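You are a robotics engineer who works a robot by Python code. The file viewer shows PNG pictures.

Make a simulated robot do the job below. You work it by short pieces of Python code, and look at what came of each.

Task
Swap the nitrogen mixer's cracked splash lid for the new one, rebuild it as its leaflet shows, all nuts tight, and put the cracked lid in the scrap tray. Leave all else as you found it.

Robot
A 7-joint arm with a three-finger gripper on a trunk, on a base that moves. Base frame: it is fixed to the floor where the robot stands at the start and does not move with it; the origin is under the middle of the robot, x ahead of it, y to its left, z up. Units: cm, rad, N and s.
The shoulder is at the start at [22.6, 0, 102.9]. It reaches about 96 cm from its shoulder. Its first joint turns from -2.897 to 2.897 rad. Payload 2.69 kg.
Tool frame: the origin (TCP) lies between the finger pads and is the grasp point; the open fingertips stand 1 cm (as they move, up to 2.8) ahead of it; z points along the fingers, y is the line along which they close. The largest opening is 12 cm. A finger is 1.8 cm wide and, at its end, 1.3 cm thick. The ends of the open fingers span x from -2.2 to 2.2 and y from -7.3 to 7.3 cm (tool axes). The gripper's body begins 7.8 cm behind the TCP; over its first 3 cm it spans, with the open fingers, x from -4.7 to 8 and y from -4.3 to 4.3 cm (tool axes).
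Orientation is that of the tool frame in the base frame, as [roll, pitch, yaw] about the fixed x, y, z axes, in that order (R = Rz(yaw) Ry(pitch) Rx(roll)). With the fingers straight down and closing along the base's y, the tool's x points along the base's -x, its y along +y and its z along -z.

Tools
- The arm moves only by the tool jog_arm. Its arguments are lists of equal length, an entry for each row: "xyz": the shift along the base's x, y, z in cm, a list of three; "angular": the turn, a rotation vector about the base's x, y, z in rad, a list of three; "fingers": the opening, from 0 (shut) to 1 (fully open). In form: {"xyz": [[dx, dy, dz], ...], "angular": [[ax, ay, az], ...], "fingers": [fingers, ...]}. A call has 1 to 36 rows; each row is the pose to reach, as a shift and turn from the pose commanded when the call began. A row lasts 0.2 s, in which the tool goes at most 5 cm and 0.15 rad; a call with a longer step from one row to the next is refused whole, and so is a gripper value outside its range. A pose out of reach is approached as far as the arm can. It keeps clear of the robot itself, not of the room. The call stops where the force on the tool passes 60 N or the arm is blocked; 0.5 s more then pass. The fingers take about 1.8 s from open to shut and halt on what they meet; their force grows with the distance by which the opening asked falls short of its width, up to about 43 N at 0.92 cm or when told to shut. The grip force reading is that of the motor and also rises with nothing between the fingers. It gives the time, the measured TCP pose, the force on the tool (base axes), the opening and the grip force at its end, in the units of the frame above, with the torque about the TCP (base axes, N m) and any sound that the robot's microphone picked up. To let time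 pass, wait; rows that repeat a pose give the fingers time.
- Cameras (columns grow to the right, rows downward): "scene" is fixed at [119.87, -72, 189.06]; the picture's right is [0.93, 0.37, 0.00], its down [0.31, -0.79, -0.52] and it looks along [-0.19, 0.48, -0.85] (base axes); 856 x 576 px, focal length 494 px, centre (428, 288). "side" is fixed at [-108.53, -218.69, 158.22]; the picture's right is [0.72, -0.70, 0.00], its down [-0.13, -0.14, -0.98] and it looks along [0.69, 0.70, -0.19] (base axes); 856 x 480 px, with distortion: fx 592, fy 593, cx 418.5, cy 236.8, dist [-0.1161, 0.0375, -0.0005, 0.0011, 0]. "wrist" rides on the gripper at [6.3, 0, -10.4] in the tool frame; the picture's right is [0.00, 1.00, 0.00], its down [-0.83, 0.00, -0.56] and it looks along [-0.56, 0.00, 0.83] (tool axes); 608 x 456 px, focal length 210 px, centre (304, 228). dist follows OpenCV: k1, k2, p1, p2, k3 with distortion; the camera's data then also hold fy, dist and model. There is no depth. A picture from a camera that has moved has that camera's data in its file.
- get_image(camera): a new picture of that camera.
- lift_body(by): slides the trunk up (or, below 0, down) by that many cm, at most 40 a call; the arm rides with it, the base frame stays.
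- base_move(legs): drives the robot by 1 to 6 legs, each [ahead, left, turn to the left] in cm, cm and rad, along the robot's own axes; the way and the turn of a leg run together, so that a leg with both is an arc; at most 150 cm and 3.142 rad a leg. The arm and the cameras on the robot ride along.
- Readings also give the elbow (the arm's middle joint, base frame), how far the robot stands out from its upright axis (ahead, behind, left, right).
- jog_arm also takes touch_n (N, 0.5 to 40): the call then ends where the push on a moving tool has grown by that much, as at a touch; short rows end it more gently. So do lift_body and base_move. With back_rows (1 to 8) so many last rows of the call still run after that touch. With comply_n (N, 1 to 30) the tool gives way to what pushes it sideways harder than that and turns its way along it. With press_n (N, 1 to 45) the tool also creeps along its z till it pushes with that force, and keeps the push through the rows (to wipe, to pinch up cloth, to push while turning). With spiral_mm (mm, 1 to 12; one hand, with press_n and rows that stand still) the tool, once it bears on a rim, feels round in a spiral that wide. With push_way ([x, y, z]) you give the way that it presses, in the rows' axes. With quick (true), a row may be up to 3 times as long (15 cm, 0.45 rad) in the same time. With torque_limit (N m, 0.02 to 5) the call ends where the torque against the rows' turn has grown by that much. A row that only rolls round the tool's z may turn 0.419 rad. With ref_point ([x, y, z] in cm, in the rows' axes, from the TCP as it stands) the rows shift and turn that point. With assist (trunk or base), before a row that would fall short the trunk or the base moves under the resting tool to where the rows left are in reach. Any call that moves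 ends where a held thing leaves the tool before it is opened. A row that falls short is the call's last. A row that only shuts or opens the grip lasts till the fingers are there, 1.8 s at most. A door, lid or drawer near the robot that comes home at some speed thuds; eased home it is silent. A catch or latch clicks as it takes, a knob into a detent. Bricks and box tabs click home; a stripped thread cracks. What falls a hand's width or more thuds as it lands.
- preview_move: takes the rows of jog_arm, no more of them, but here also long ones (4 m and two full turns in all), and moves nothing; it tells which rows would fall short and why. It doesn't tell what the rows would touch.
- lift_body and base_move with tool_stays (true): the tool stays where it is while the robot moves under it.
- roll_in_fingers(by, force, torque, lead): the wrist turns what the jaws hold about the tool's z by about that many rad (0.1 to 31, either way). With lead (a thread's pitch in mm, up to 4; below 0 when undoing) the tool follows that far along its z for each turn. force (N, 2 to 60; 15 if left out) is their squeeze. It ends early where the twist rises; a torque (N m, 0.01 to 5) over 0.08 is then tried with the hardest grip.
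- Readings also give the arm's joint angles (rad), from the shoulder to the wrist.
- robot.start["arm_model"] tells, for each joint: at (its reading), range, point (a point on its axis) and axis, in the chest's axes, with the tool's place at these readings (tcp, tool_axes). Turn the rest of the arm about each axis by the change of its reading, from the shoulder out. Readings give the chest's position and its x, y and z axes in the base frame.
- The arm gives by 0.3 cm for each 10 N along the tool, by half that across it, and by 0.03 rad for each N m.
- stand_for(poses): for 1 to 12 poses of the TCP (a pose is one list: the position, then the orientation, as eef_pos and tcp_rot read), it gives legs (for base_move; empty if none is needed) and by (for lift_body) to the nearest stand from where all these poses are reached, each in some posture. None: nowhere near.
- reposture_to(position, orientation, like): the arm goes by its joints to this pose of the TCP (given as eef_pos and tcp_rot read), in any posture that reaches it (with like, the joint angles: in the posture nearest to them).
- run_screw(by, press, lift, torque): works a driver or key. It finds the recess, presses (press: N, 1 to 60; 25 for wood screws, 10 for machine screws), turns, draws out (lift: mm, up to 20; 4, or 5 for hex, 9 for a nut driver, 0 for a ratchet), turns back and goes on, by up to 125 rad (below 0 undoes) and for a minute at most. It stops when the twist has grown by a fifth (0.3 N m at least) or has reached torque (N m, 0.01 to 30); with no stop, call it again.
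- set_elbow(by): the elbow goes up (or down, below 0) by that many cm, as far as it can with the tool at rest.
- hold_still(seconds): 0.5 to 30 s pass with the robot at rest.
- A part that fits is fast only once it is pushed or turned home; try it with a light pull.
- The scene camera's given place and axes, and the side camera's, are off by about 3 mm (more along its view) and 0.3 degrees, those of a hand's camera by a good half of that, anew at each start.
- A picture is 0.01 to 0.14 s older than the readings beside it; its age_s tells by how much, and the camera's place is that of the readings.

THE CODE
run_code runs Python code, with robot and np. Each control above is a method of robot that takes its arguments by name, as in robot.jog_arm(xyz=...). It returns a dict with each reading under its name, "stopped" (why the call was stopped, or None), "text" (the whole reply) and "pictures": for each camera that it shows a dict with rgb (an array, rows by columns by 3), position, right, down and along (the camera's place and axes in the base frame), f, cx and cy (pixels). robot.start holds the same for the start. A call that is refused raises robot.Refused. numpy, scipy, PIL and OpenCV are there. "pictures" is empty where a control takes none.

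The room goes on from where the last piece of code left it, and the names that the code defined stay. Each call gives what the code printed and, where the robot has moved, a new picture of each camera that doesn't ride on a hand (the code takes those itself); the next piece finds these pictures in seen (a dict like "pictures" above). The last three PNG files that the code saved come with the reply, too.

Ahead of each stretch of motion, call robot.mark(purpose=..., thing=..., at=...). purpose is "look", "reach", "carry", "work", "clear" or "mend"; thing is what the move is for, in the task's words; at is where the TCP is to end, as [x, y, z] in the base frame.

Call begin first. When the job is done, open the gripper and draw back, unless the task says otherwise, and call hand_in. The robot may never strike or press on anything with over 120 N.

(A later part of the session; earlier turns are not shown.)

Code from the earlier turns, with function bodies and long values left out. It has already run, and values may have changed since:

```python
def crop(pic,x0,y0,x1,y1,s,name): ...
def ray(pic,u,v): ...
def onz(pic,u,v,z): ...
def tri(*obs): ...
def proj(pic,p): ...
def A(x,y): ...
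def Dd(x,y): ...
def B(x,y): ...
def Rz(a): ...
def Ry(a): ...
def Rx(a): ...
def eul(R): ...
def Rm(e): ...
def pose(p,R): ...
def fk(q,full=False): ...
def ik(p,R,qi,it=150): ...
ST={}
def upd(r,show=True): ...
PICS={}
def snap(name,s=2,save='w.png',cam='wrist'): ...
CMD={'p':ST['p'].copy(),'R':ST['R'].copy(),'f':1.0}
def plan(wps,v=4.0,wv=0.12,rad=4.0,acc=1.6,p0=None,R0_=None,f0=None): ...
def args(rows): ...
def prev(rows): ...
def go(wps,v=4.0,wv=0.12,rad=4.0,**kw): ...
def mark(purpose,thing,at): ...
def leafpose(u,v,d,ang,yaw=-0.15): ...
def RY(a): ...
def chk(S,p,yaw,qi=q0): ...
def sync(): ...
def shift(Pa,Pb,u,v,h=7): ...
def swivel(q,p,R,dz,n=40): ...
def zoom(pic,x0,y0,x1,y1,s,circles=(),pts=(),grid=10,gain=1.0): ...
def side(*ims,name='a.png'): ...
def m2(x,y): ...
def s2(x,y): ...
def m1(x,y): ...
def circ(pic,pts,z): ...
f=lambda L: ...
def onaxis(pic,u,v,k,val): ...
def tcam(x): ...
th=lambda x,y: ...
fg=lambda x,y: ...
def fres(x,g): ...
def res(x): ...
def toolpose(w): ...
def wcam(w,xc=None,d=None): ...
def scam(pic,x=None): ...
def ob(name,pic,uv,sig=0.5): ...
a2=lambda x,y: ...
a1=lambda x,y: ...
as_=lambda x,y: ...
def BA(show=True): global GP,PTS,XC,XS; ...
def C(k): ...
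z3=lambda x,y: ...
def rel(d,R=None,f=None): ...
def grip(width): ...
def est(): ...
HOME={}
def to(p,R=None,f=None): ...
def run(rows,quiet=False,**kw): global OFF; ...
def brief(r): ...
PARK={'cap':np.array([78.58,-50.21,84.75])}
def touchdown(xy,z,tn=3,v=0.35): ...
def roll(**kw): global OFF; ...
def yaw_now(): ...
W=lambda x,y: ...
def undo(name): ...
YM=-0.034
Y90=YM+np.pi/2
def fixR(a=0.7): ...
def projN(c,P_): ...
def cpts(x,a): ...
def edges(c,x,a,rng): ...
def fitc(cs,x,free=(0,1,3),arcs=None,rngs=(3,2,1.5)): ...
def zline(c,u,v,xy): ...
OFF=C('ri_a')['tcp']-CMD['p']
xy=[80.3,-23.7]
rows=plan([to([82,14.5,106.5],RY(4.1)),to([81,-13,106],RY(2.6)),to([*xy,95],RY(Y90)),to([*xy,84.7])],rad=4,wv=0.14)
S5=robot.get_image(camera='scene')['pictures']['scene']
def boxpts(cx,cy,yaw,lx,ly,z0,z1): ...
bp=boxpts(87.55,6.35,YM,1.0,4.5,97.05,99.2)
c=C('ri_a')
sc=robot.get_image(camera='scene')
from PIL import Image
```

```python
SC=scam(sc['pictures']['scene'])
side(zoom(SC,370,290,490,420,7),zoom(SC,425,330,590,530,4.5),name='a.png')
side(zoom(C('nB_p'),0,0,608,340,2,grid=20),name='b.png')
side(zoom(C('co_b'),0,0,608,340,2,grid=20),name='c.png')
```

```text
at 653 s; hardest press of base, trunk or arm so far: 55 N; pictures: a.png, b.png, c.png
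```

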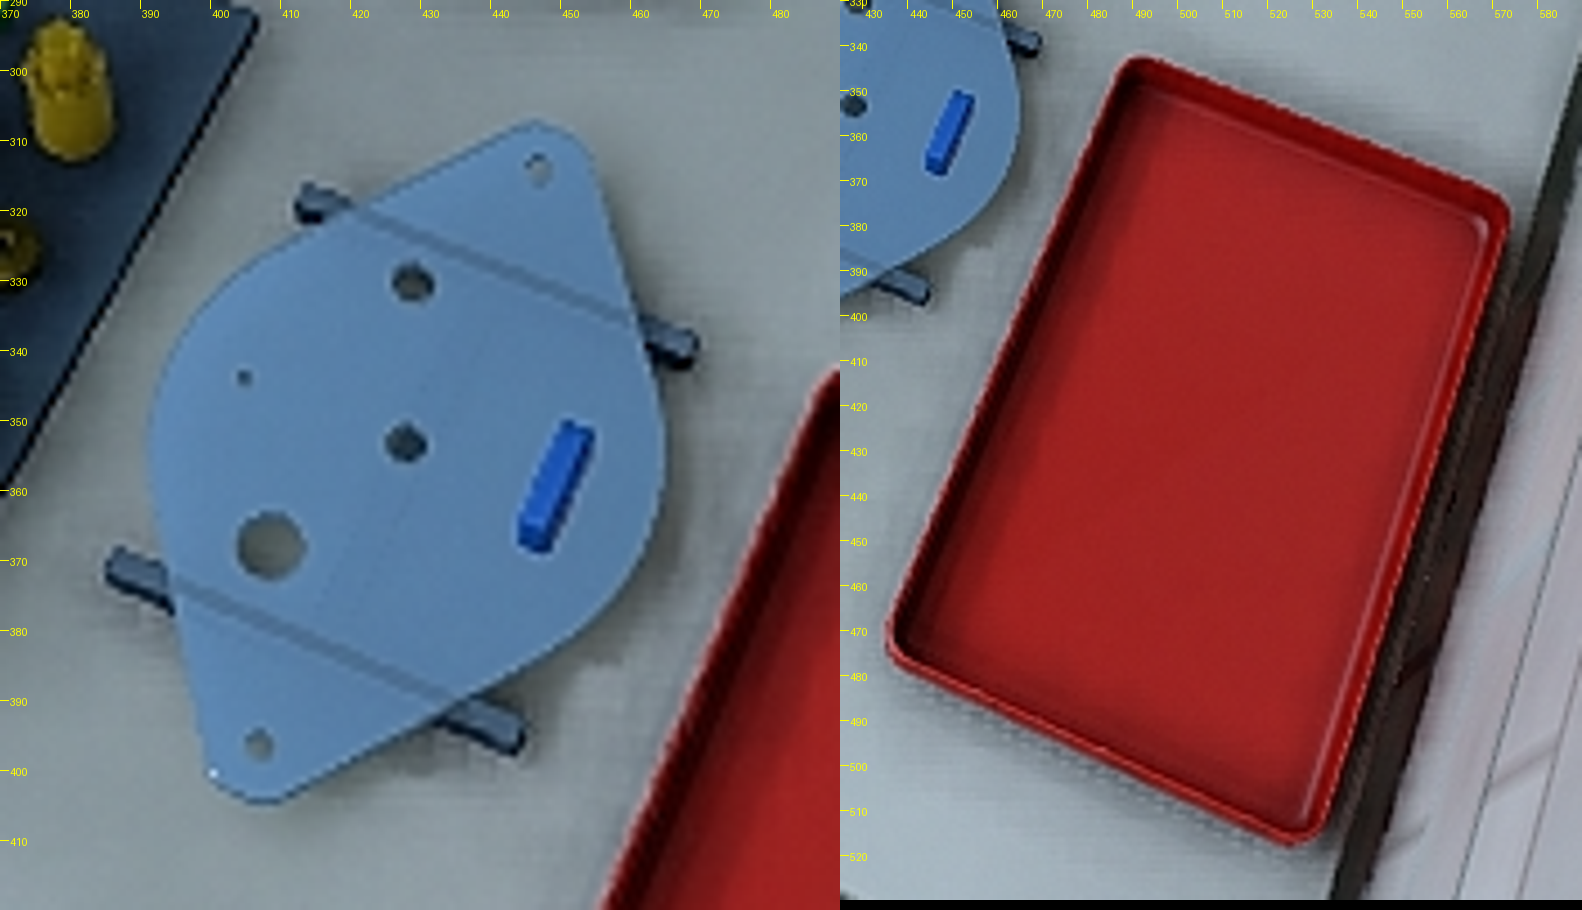

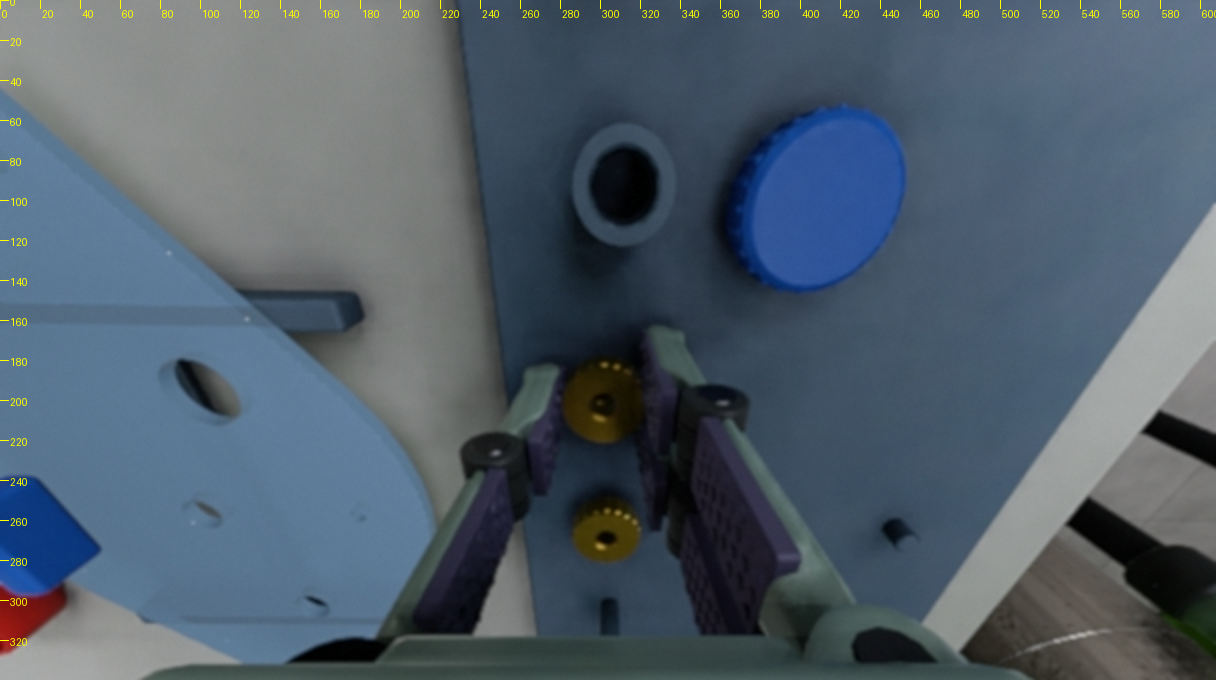

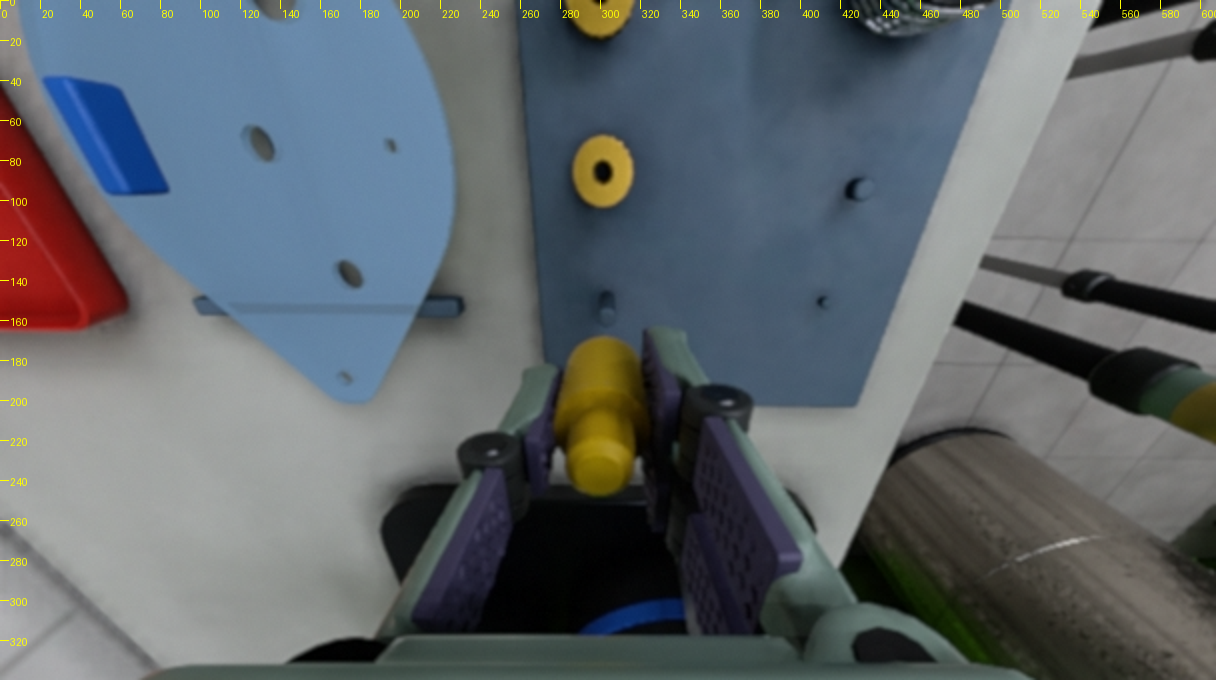

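```python
cb=C('co_b');nb=C('nB_p')
for nm,a,b in [('centre',(427.9,353.3),(129.3,71.5)),('probe',(404.8,343.9),(195,72.5)),('funnel',(428.8,330.3),(175,136.7)),('stud+',(446.8,314.0),(172.5,188.5))]:
    print(nm,tri((SC,*a),(cb,*b)))
for z in (81.3,81.5):
  print(z,[onz(SC,*a,z)[:2] for a in [(427.9,353.3),(446.8,314.0),(407,396.3),(408.6,367.9),(428.8,330.3),(404.8,343.9)]])
for z in (82.5,):
  print(z,[onz(SC,*a,z)[:2] for a in [(489.5,340.5),(576,373),(530,520),(433,474.5)]])
print(C('nD_a')['tcp'],C('nC_a')['tcp'],C('ri_a')['tcp'])
side(zoom(C('ri_a'),0,0,608,340,2,grid=20),name='a.png')
side(zoom(C('nD_a'),0,0,608,340,2,grid=20),name='b.png')
side(zoom(SC,360,140,460,230,9),name='c.png')
```

```text
centre (array([101.94, -28.13,  81.73]), [0.04, 0.04])
probe (array([ 95.92, -27.89,  81.73]), [0.02, 0.02])
funnel (array([ 99.89, -22.43,  81.66]), [0.06, 0.06])
stud+ (array([102.39, -16.6 ,  81.67]), [0.03, 0.03])
81.3 [array([101.88, -27.92]), array([102.33, -16.38]), array([101.38, -39.44]), array([ 99.06, -33.01]), array([ 99.84, -22.2 ]), array([ 95.83, -27.69])]
81.5 [array([101.91, -28.  ]), array([102.36, -16.48]), array([101.42, -39.5 ]), array([ 99.1 , -33.08]), array([ 99.88, -22.3 ]), array([ 95.87, -27.77])]
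82.5 [array([114.47, -19.95]), array([135.41, -20.45]), array([133.91, -54.04]), array([113.06, -53.15])]
[ 82.15  18.01 103.56] [ 81.33  -4.85 103.45] [ 81.78   6.47 105.39]
at 653 s; hardest press of base, trunk or arm so far: 55 N; pictures: a.png, b.png, c.png
```

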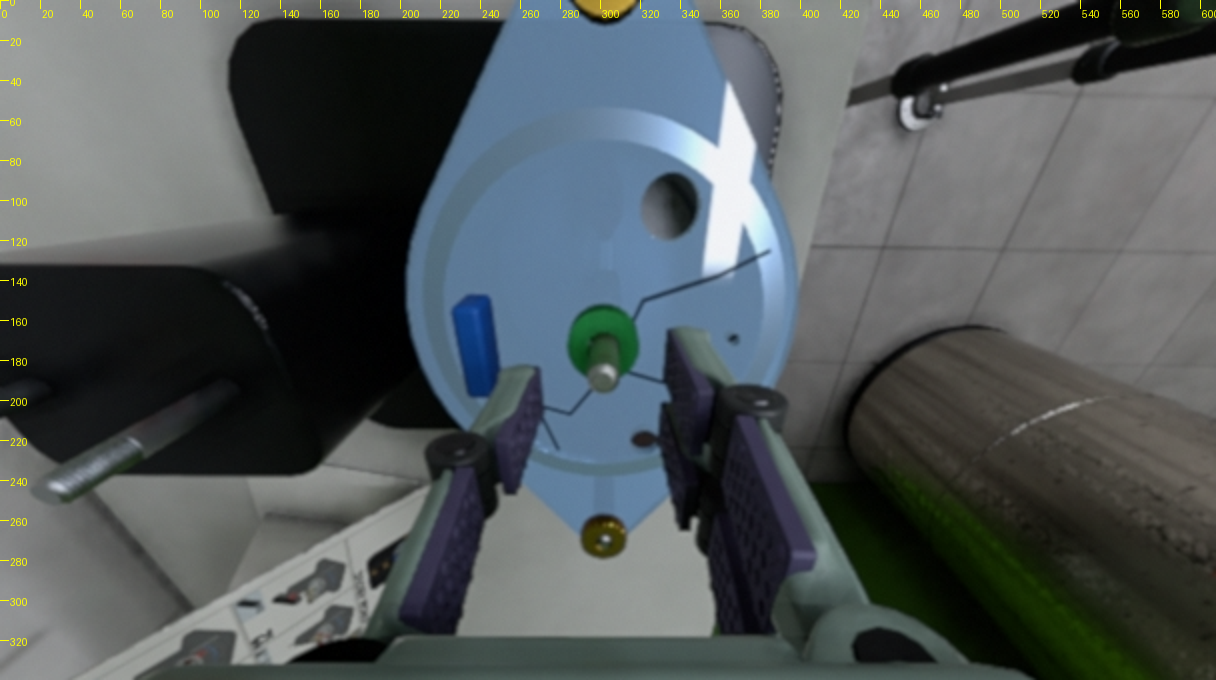

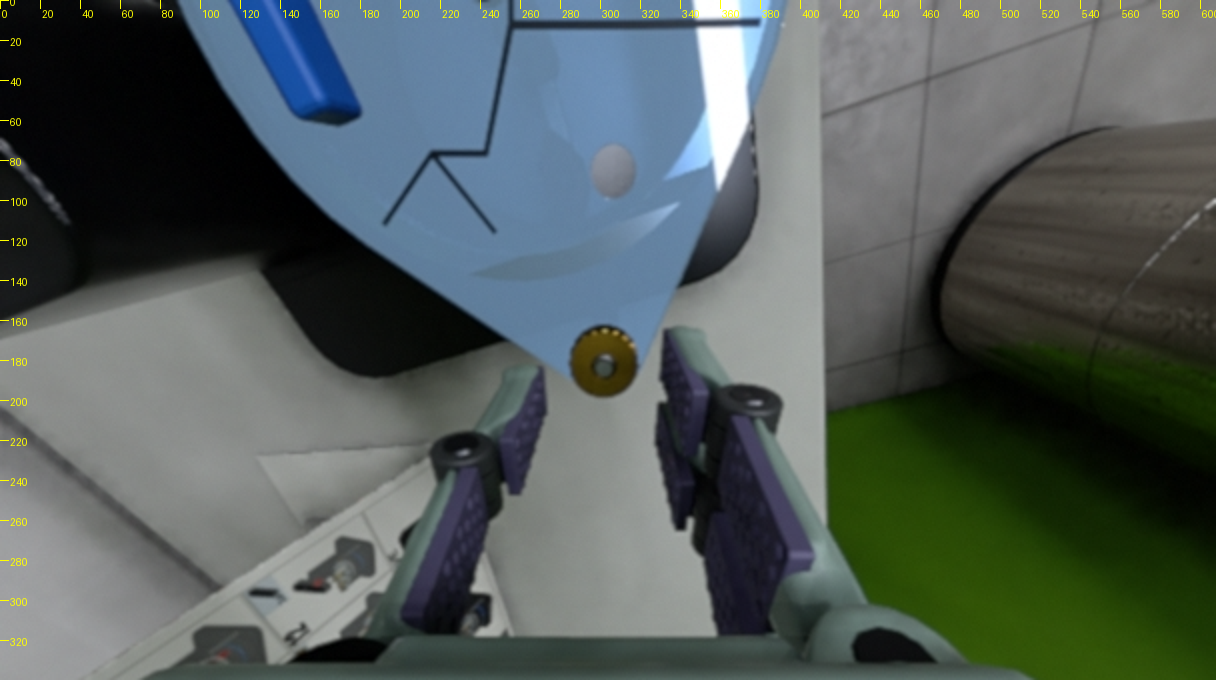

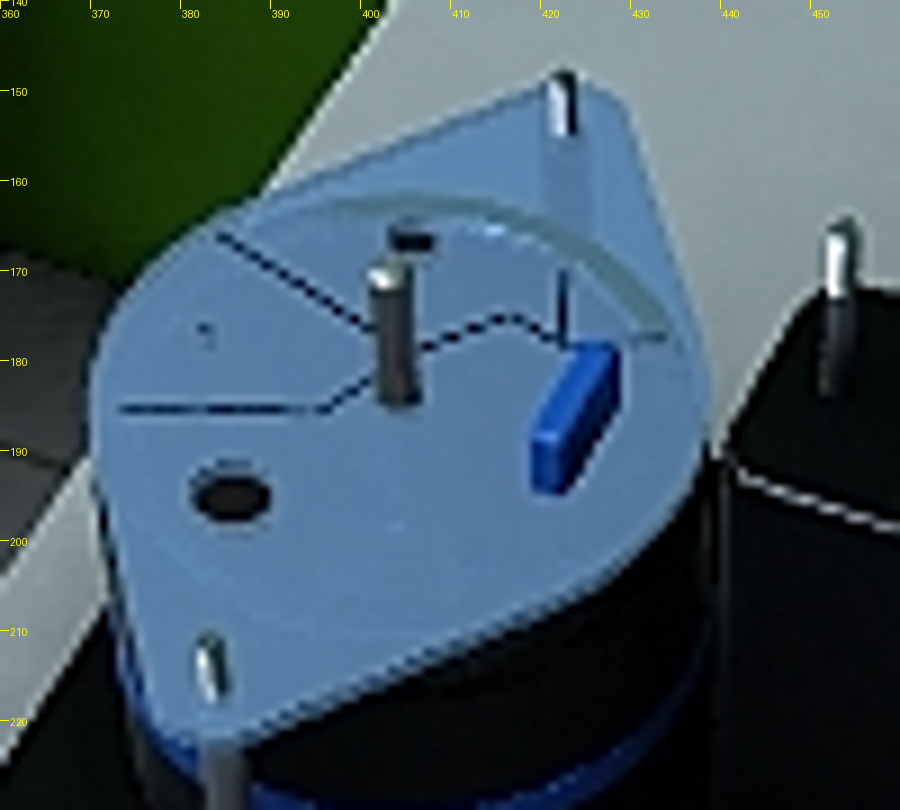

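```python
mark('clear','lid nut',[80.3,-23.7,92])
grip(3.8)
mark('reach','cracked splash lid',[87.2,6.4,103.6])
go([rel([0,0,8.5]),to([83,-17,103.5],Y90R:=RY(Y90),3.0/12),to([87.2,-2,105],None,2.6/12),to([87.2,6.4,103.6],None,2.4/12)],rad=5)
snap('ol_a');c=C('ol_a')
side(zoom(c,230,110,380,260,6,pts=boxpts(87.2,6.39,YM,1.0,3.9,97.1,99.2)),name='a.png')
```

```text
t 653.7 p [ 80.33 -23.71  83.75] off [-0.04 -0.1  -0.23] rot [0.002, 0.002, 1.542] F [0.4, 0.5, -0.1] T [0.01, -0.02, -0.03] w 3.79 g 0.0 elb [ 65. -56. 111.] q7 -0.328
    mean force: [0.47, 0.05, -0.1]
t 657.0 p [ 87.08   6.33 103.57] off [-0.13 -0.15 -0.26] rot [-0.008, 0.001, 1.541] F [-0.2, -0.7, -1.0] T [-0.02, 0.0, -0.01] w 2.44 g 0.0 elb [ 83. -28. 118.] q7 0.003
at 657 s; hardest press of base, trunk or arm so far: 55 N; pictures: scene, side, w.png, a.png
```

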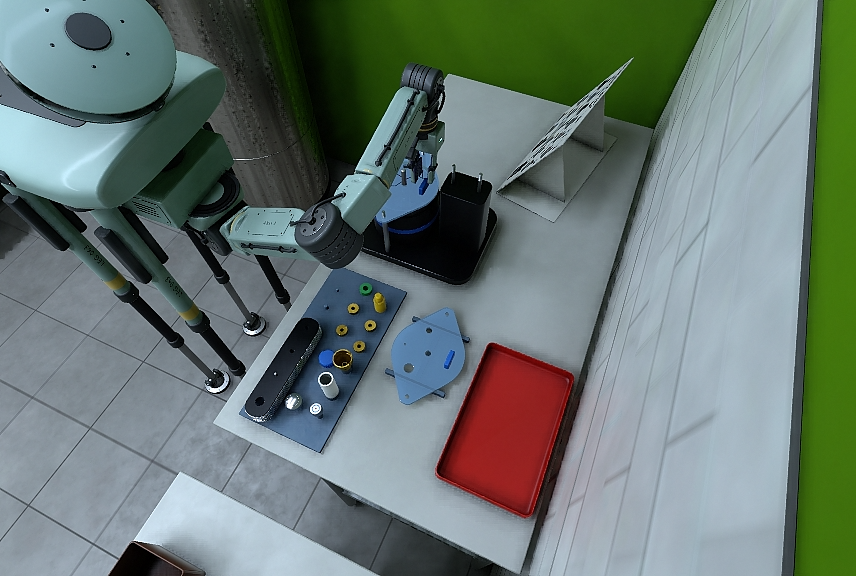

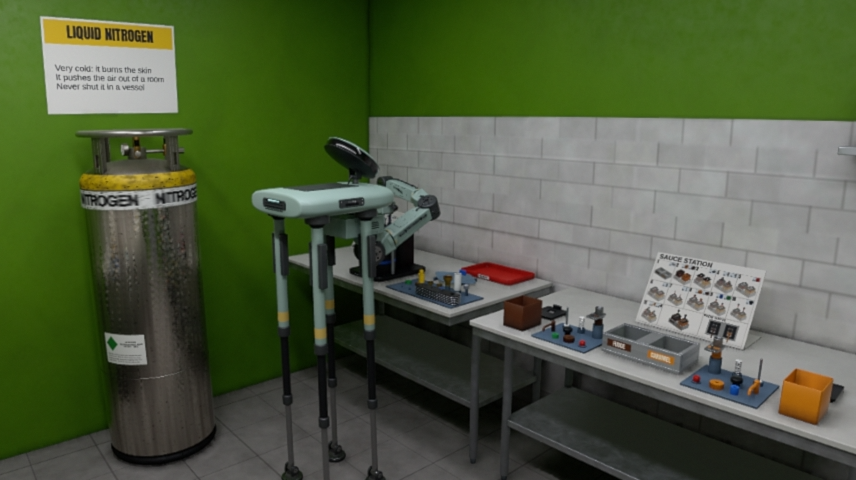

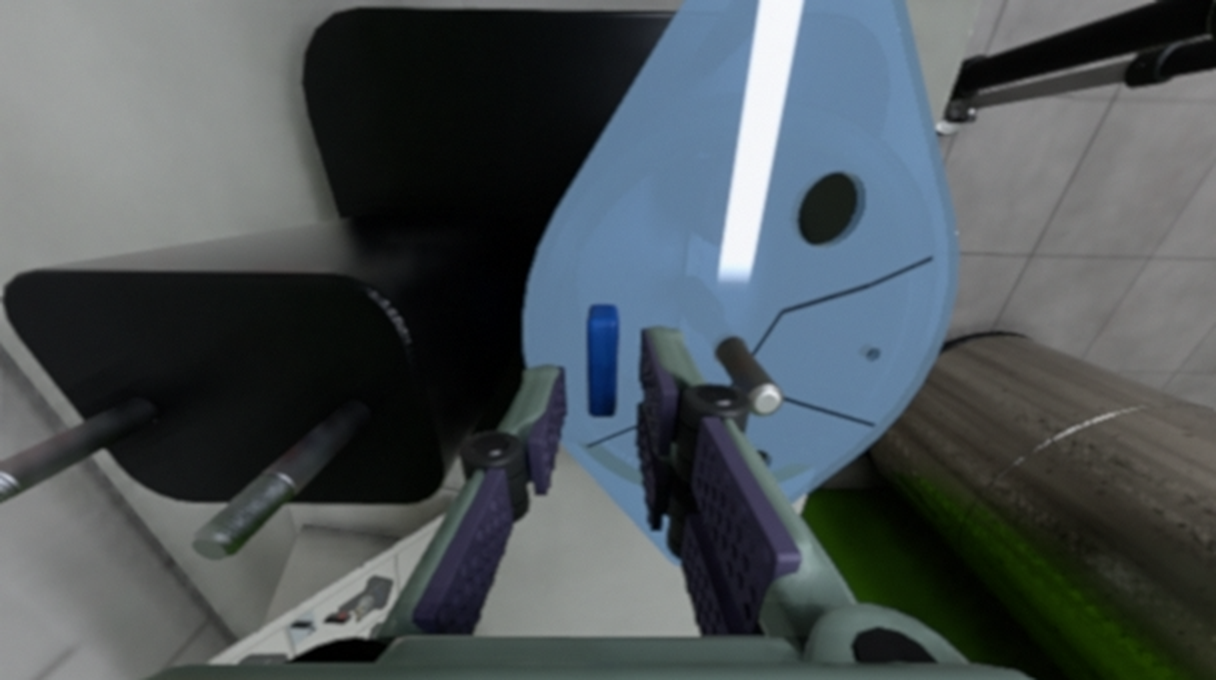

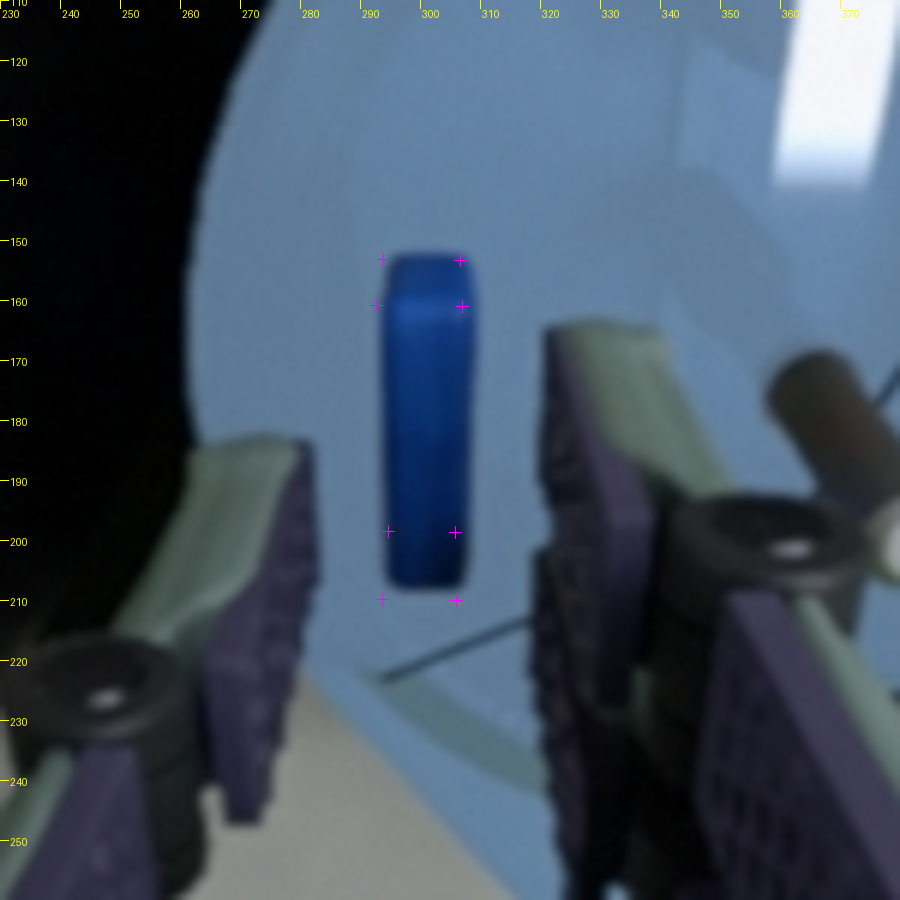

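```python
mark('reach','cracked splash lid',[87.1,6.35,100.15])
go([to([87.1,6.35,100.15])],v=1.0,touch_n=5)
grip(0)
snap('ol_g')
```

```text
t 659.1 p [ 87.13   6.38 100.06] off [-0.12 -0.14 -0.29] rot [-0.005, -0.002, 1.542] F [0.2, 0.1, 0.1] T [-0.03, 0.04, -0.03] w 2.44 g 0.1 elb [ 84. -29. 117.] q7 0.026
t 660.0 p [ 87.11   6.38 100.04] off [-0.12 -0.13 -0.32] rot [-0.004, -0.001, 1.543] F [-0.4, 0.4, -0.1] T [0.0, 0.02, -0.01] w 1.22 g 39.8 elb [ 84. -29. 117.] q7 0.026
    mean force: [-0.09, 0.04, -0.13]
at 660 s; hardest press of base, trunk or arm so far: 55 N; pictures: scene, side, w.png
```

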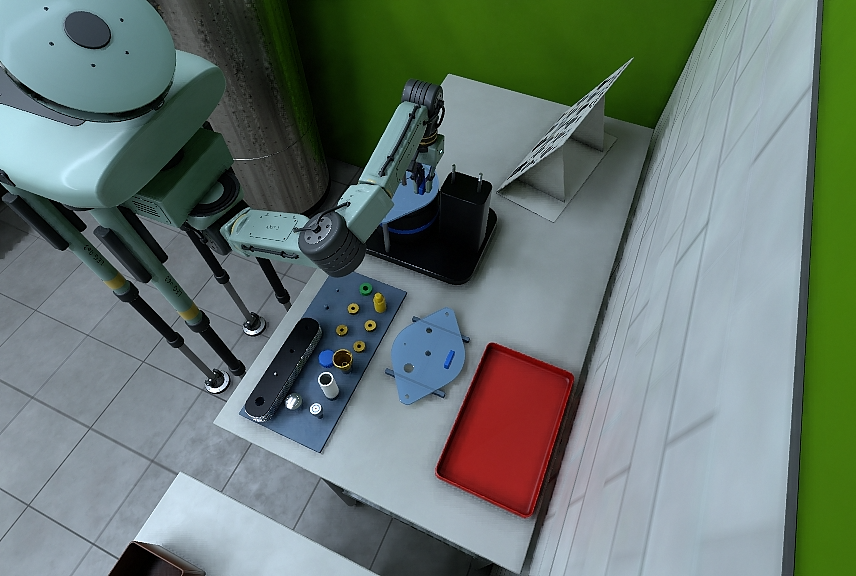

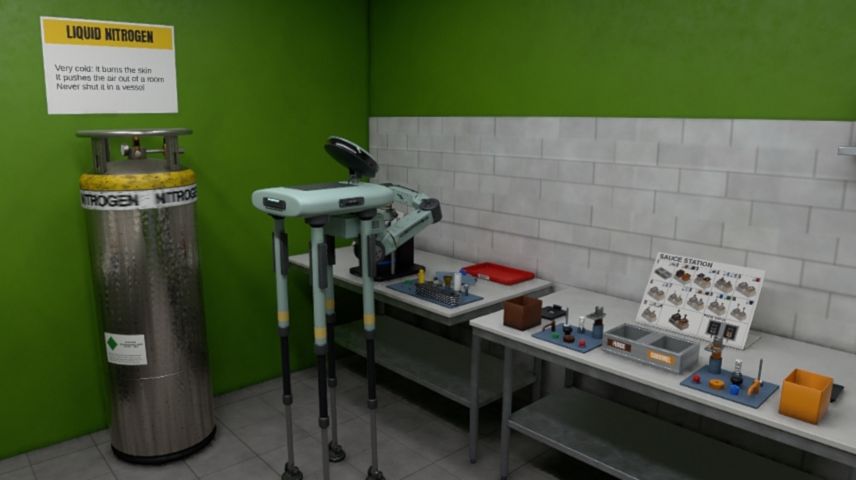

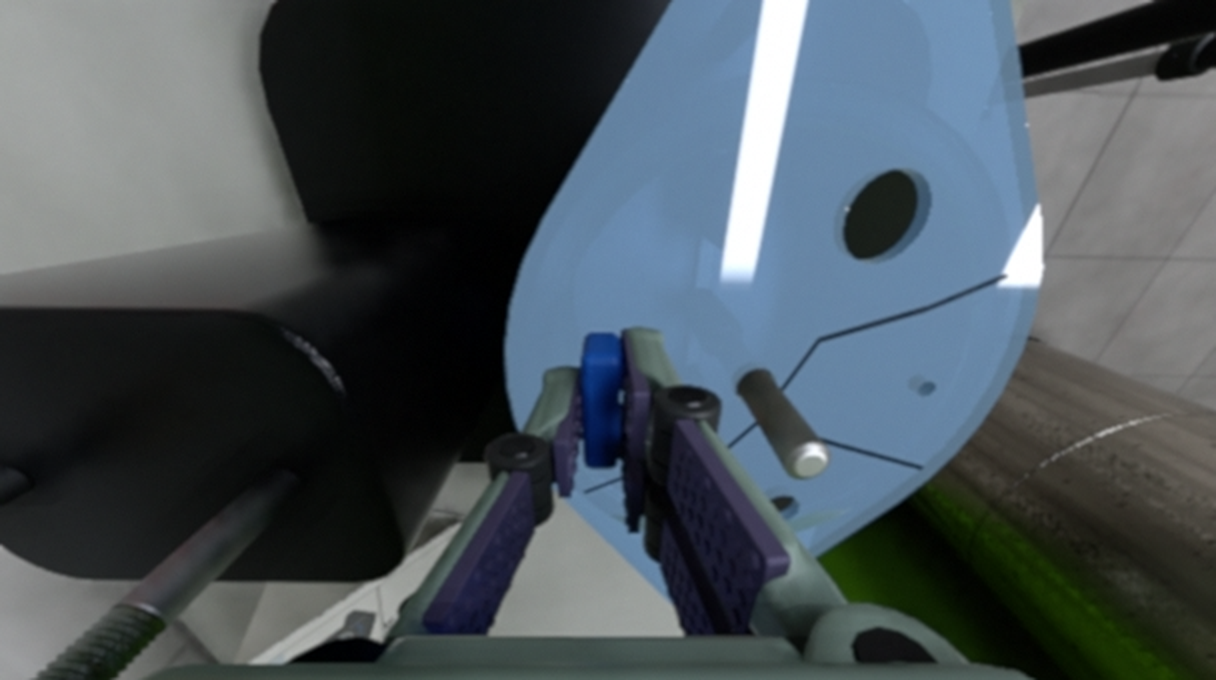

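```python
HOME['lid']=(ST['pm'].copy(),ST['Rm'].copy());LIDCMD=CMD['p'].copy()
mark('carry','cracked splash lid',[87.1,6.4,106.6])
go([rel([0,0,6.5])],v=0.6,touch_n=12)
snap('ol_up')
YT=YM-np.pi/2-0.008
WP=[to([87.3,-8,107],RY(Y90)),to([96,-24,103],RY(Y90-1.0)),to([107,-32,96],RY(Y90-2.2)),to([116,-35.3,90],RY(YT)),to([118.4,-35.8,87.5],RY(YT))]
rows=plan(WP,rad=6);prev(rows)
prev(plan(WP+[to([118.4,-35.8,83.2],RY(YT))],rad=6))
```

```text
t 663.5 p [ 87.19   6.34 106.61] off [-0.09 -0.14 -0.31] rot [-0.01, -0.002, 1.543] F [-0.7, -0.6, -2.3] T [-0.02, -0.09, 0.02] w 1.22 g 42.7 elb [ 83. -28. 120.] q7 -0.014
34 would fall short: row 32, 33, 34 (row 32: joint 7 at its end (1 is at the shoulder); short by 0.4 cm and 1.361 rad; another posture of the arm reaches the last pose; with assist the robot looks for a place from which the rows are in reach)
35 would fall short: row 32, 33, 34, 35 (row 32: joint 7 at its end (1 is at the shoulder); short by 0.5 cm and 1.361 rad; another posture of the arm reaches the last pose; with assist the robot looks for a place from which the rows are in reach)
at 664 s; hardest press of base, trunk or arm so far: 55 N; pictures: scene, side, w.png
```

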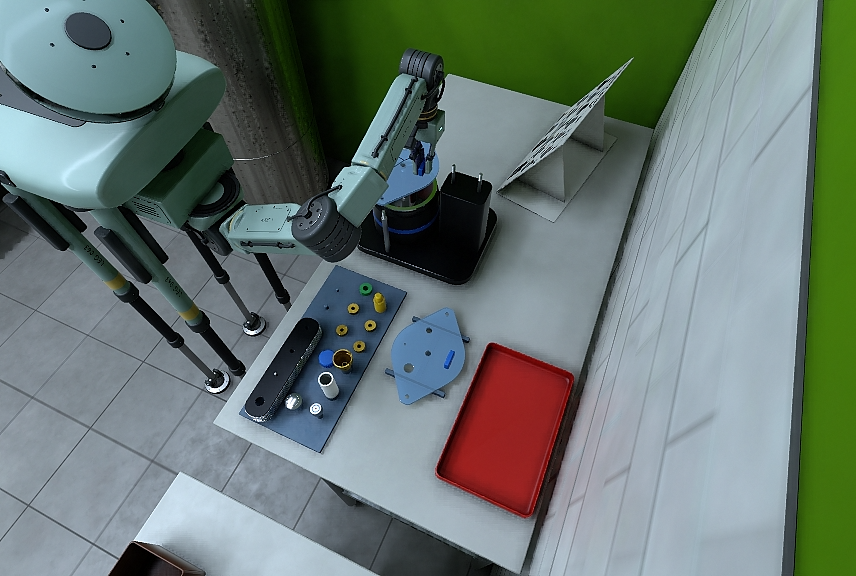

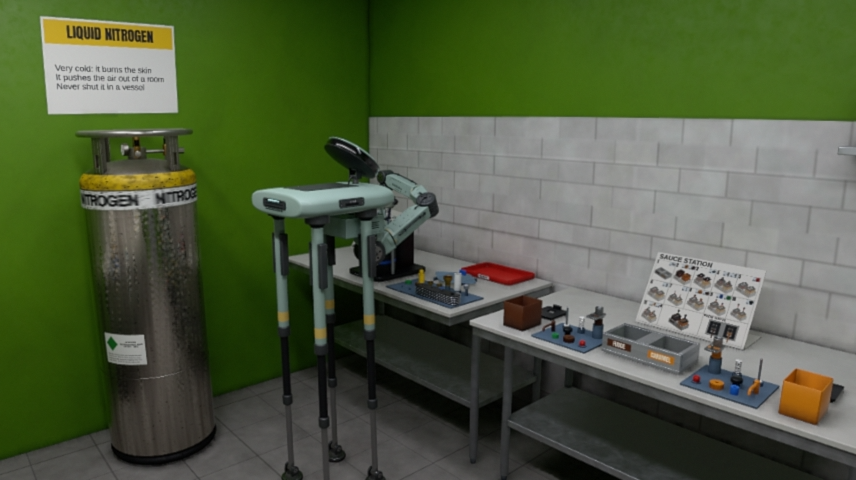

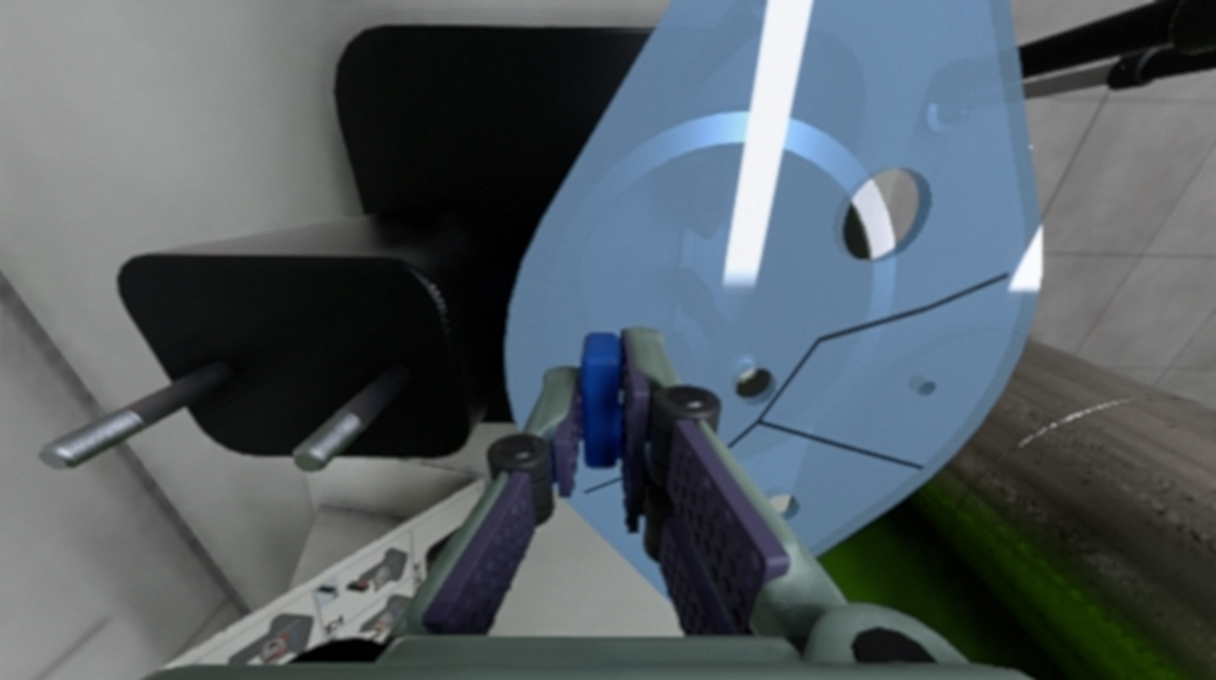

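```python
YT=Y90-3.13
WP=[to([87.3,-11,107],RY(Y90)),to([96,-25,104],RY(Y90-1.0)),to([107,-32,96.5],RY(Y90-2.2)),to([116,-35.3,90.5],RY(YT)),to([118.4,-35.8,87.5],RY(YT))]
rows=plan(WP,rad=6);prev(rows)
prev(plan(WP+[to([118.4,-35.8,83.2],RY(YT))],rad=6))
prev(plan(WP+[to([120.4,-35.8,85.2],RY(YT))],rad=6))
c=C('ol_up')
print(fitc(c,(78.99+0.08,1.38-.04,103.65,1.14),(0,1,3)))
print(fitc(C('ol_g'),(78.99,1.38,97.1,1.14),(0,1,3)))
```

```text
34 every row is in reach
35 every row is in reach
35 every row is in reach
(array([ 79.19,   1.34, 103.65,   1.14]), 0.2)
(array([79.07,  1.41, 97.1 ,  1.14]), 0.02)
at 664 s; hardest press of base, trunk or arm so far: 55 N; pictures: scene, side
```

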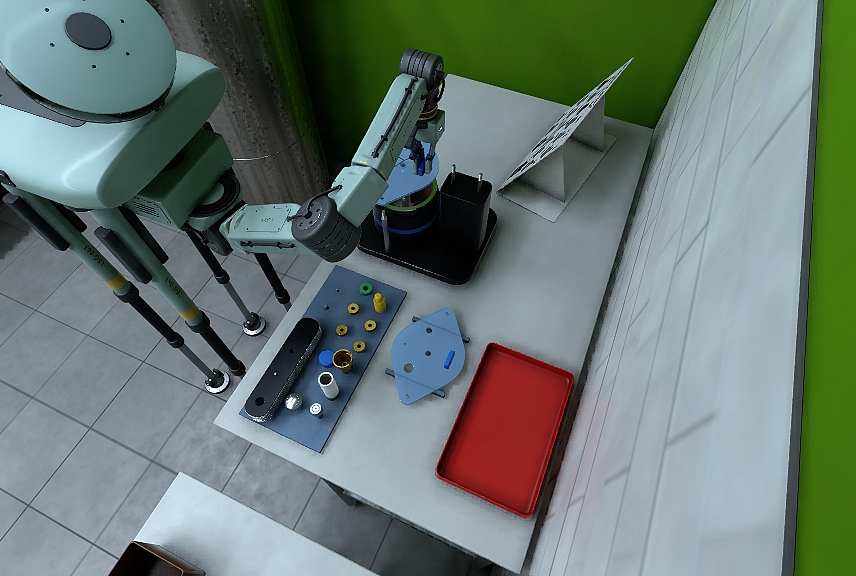

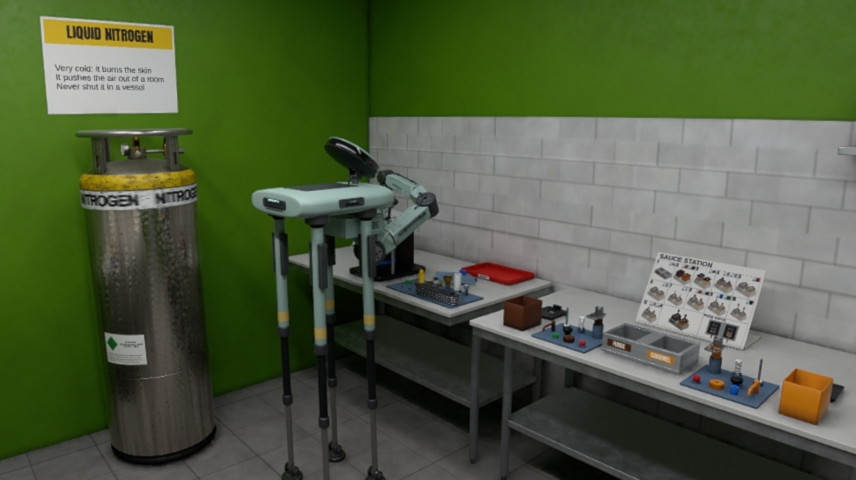

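```python
mark('carry','cracked splash lid',[118.7,-36.3,84.0])
WP=[to([87.3,-11,107],RY(Y90)),to([96,-25,104],RY(Y90-1.0)),to([107,-32,96.5],RY(Y90-2.2)),to([116,-35.7,91],RY(YT)),to([118.7,-36.3,88],RY(YT))]
go(WP,rad=6)
snap('ol_b')
SC=scam(robot.get_image(camera='scene')['pictures']['scene'])
side(zoom(SC,400,280,600,540,4),name='a.png')
```

```text
t 670.8 p [118.66 -36.33  88.06] off [-0.12 -0.16 -0.27] rot [-0.003, 0.003, -1.589] F [-0.4, 0.6, -1.9] T [-0.01, 0.08, -0.04] w 1.22 g 43.1 elb [ 83. -40. 110.] q7 1.777
at 671 s; hardest press of base, trunk or arm so far: 55 N; pictures: scene, side, w.png, a.png
```

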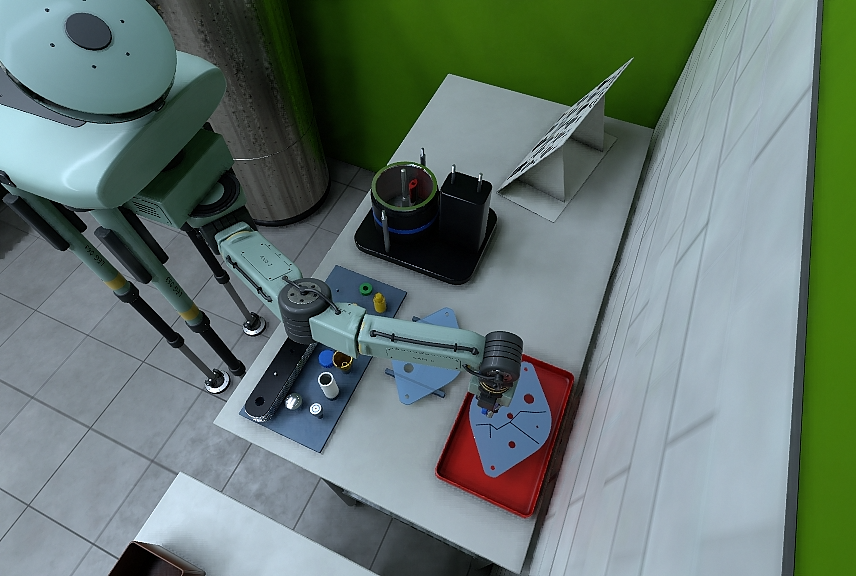

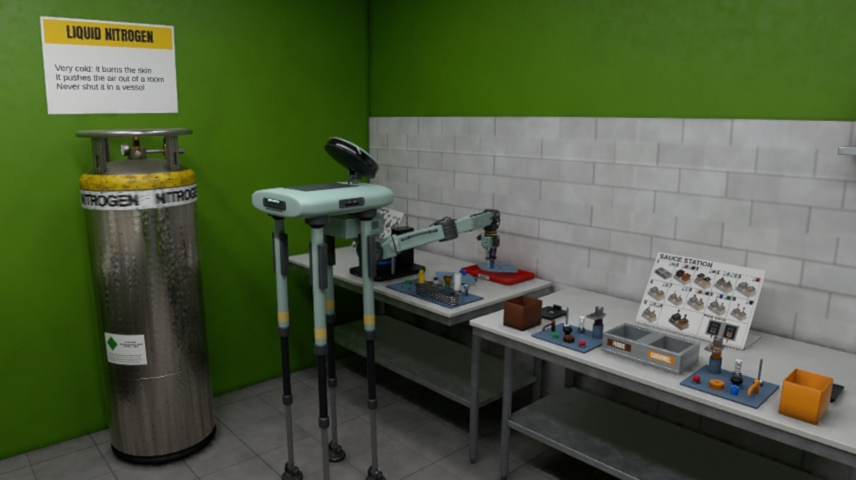

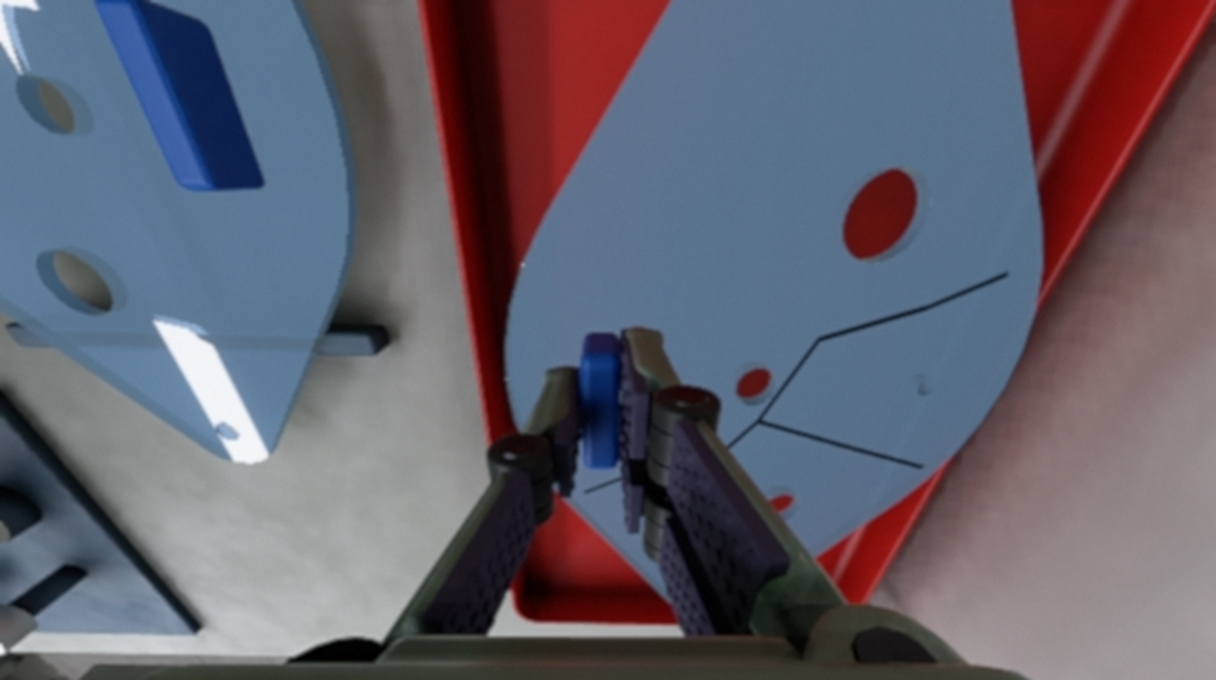

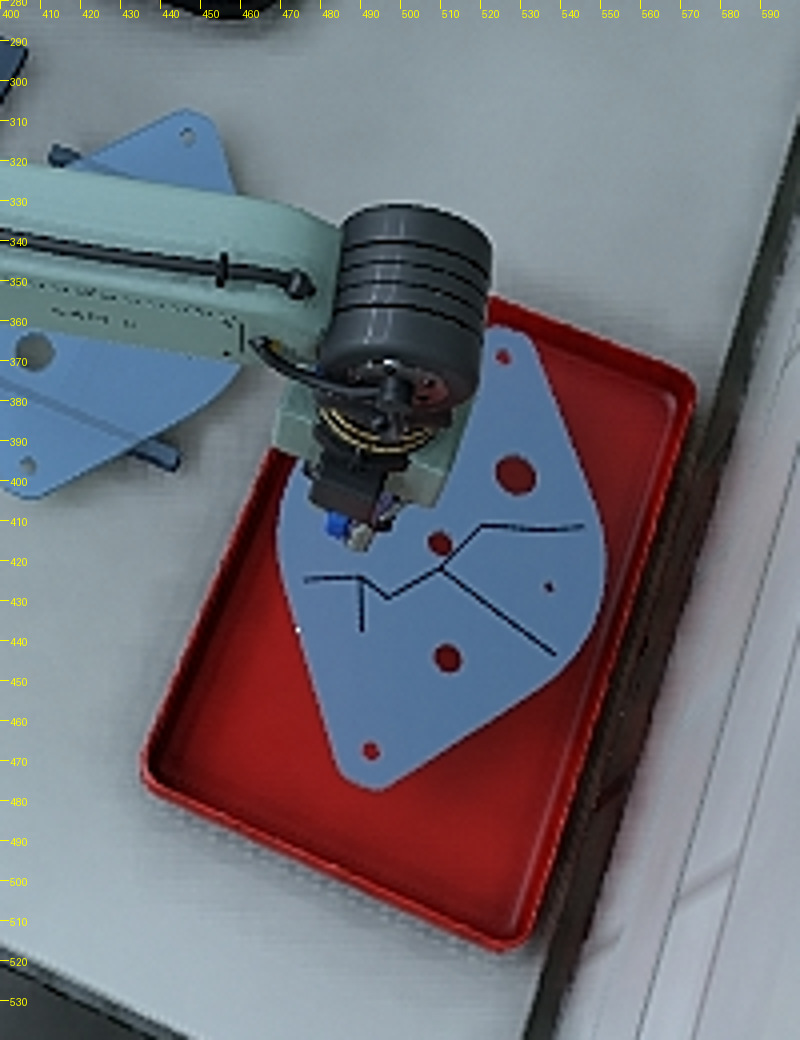

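```python
c=C('ol_b')
print('lid centre',onz(SC,510,415.5,85.1),'near edge',onz(c,252,172,85.1),'far',onz(c,521,125,85.1))
for z in (82.2,82.5,83):
    print(z,'rim near',onz(c,212,10,z)[:2],onz(c,245,215,z)[:2],'far',onz(c,600,12,z)[:2],onz(c,440,290,z)[:2],'end',onz(c,300,311,z)[:2])
print(tri((SC,433,474.5),(c,257,311)))
side(zoom(SC,355,140,465,250,8,gain=1.5),name='a.png')
side(zoom(PICS['L2'],0,0,608,456,2.5,grid=0),name='b.png')
side(zoom(PICS['L1'],0,0,608,456,2.5,grid=0),name='c.png')
```

```text
lid centre [124.12 -36.38  85.1 ] near edge [115.48 -34.74  85.1 ] far [131.42 -32.13  85.1 ]
82.2 rim near [113.9  -26.62] [113.52 -39.67] far [135.28 -26.92] [134.6  -50.04] end [118.15 -53.91]
82.5 rim near [113.99 -26.68] [113.62 -39.49] far [134.98 -26.98] [134.31 -49.67] end [118.17 -53.48]
83 rim near [114.14 -26.79] [113.78 -39.2 ] far [134.47 -27.08] [133.83 -49.06] end [118.19 -52.75]
(array([112.96, -53.16,  82.68]), [0.11, 0.11])
at 671 s; hardest press of base, trunk or arm so far: 55 N; pictures: a.png, b.png, c.png
```

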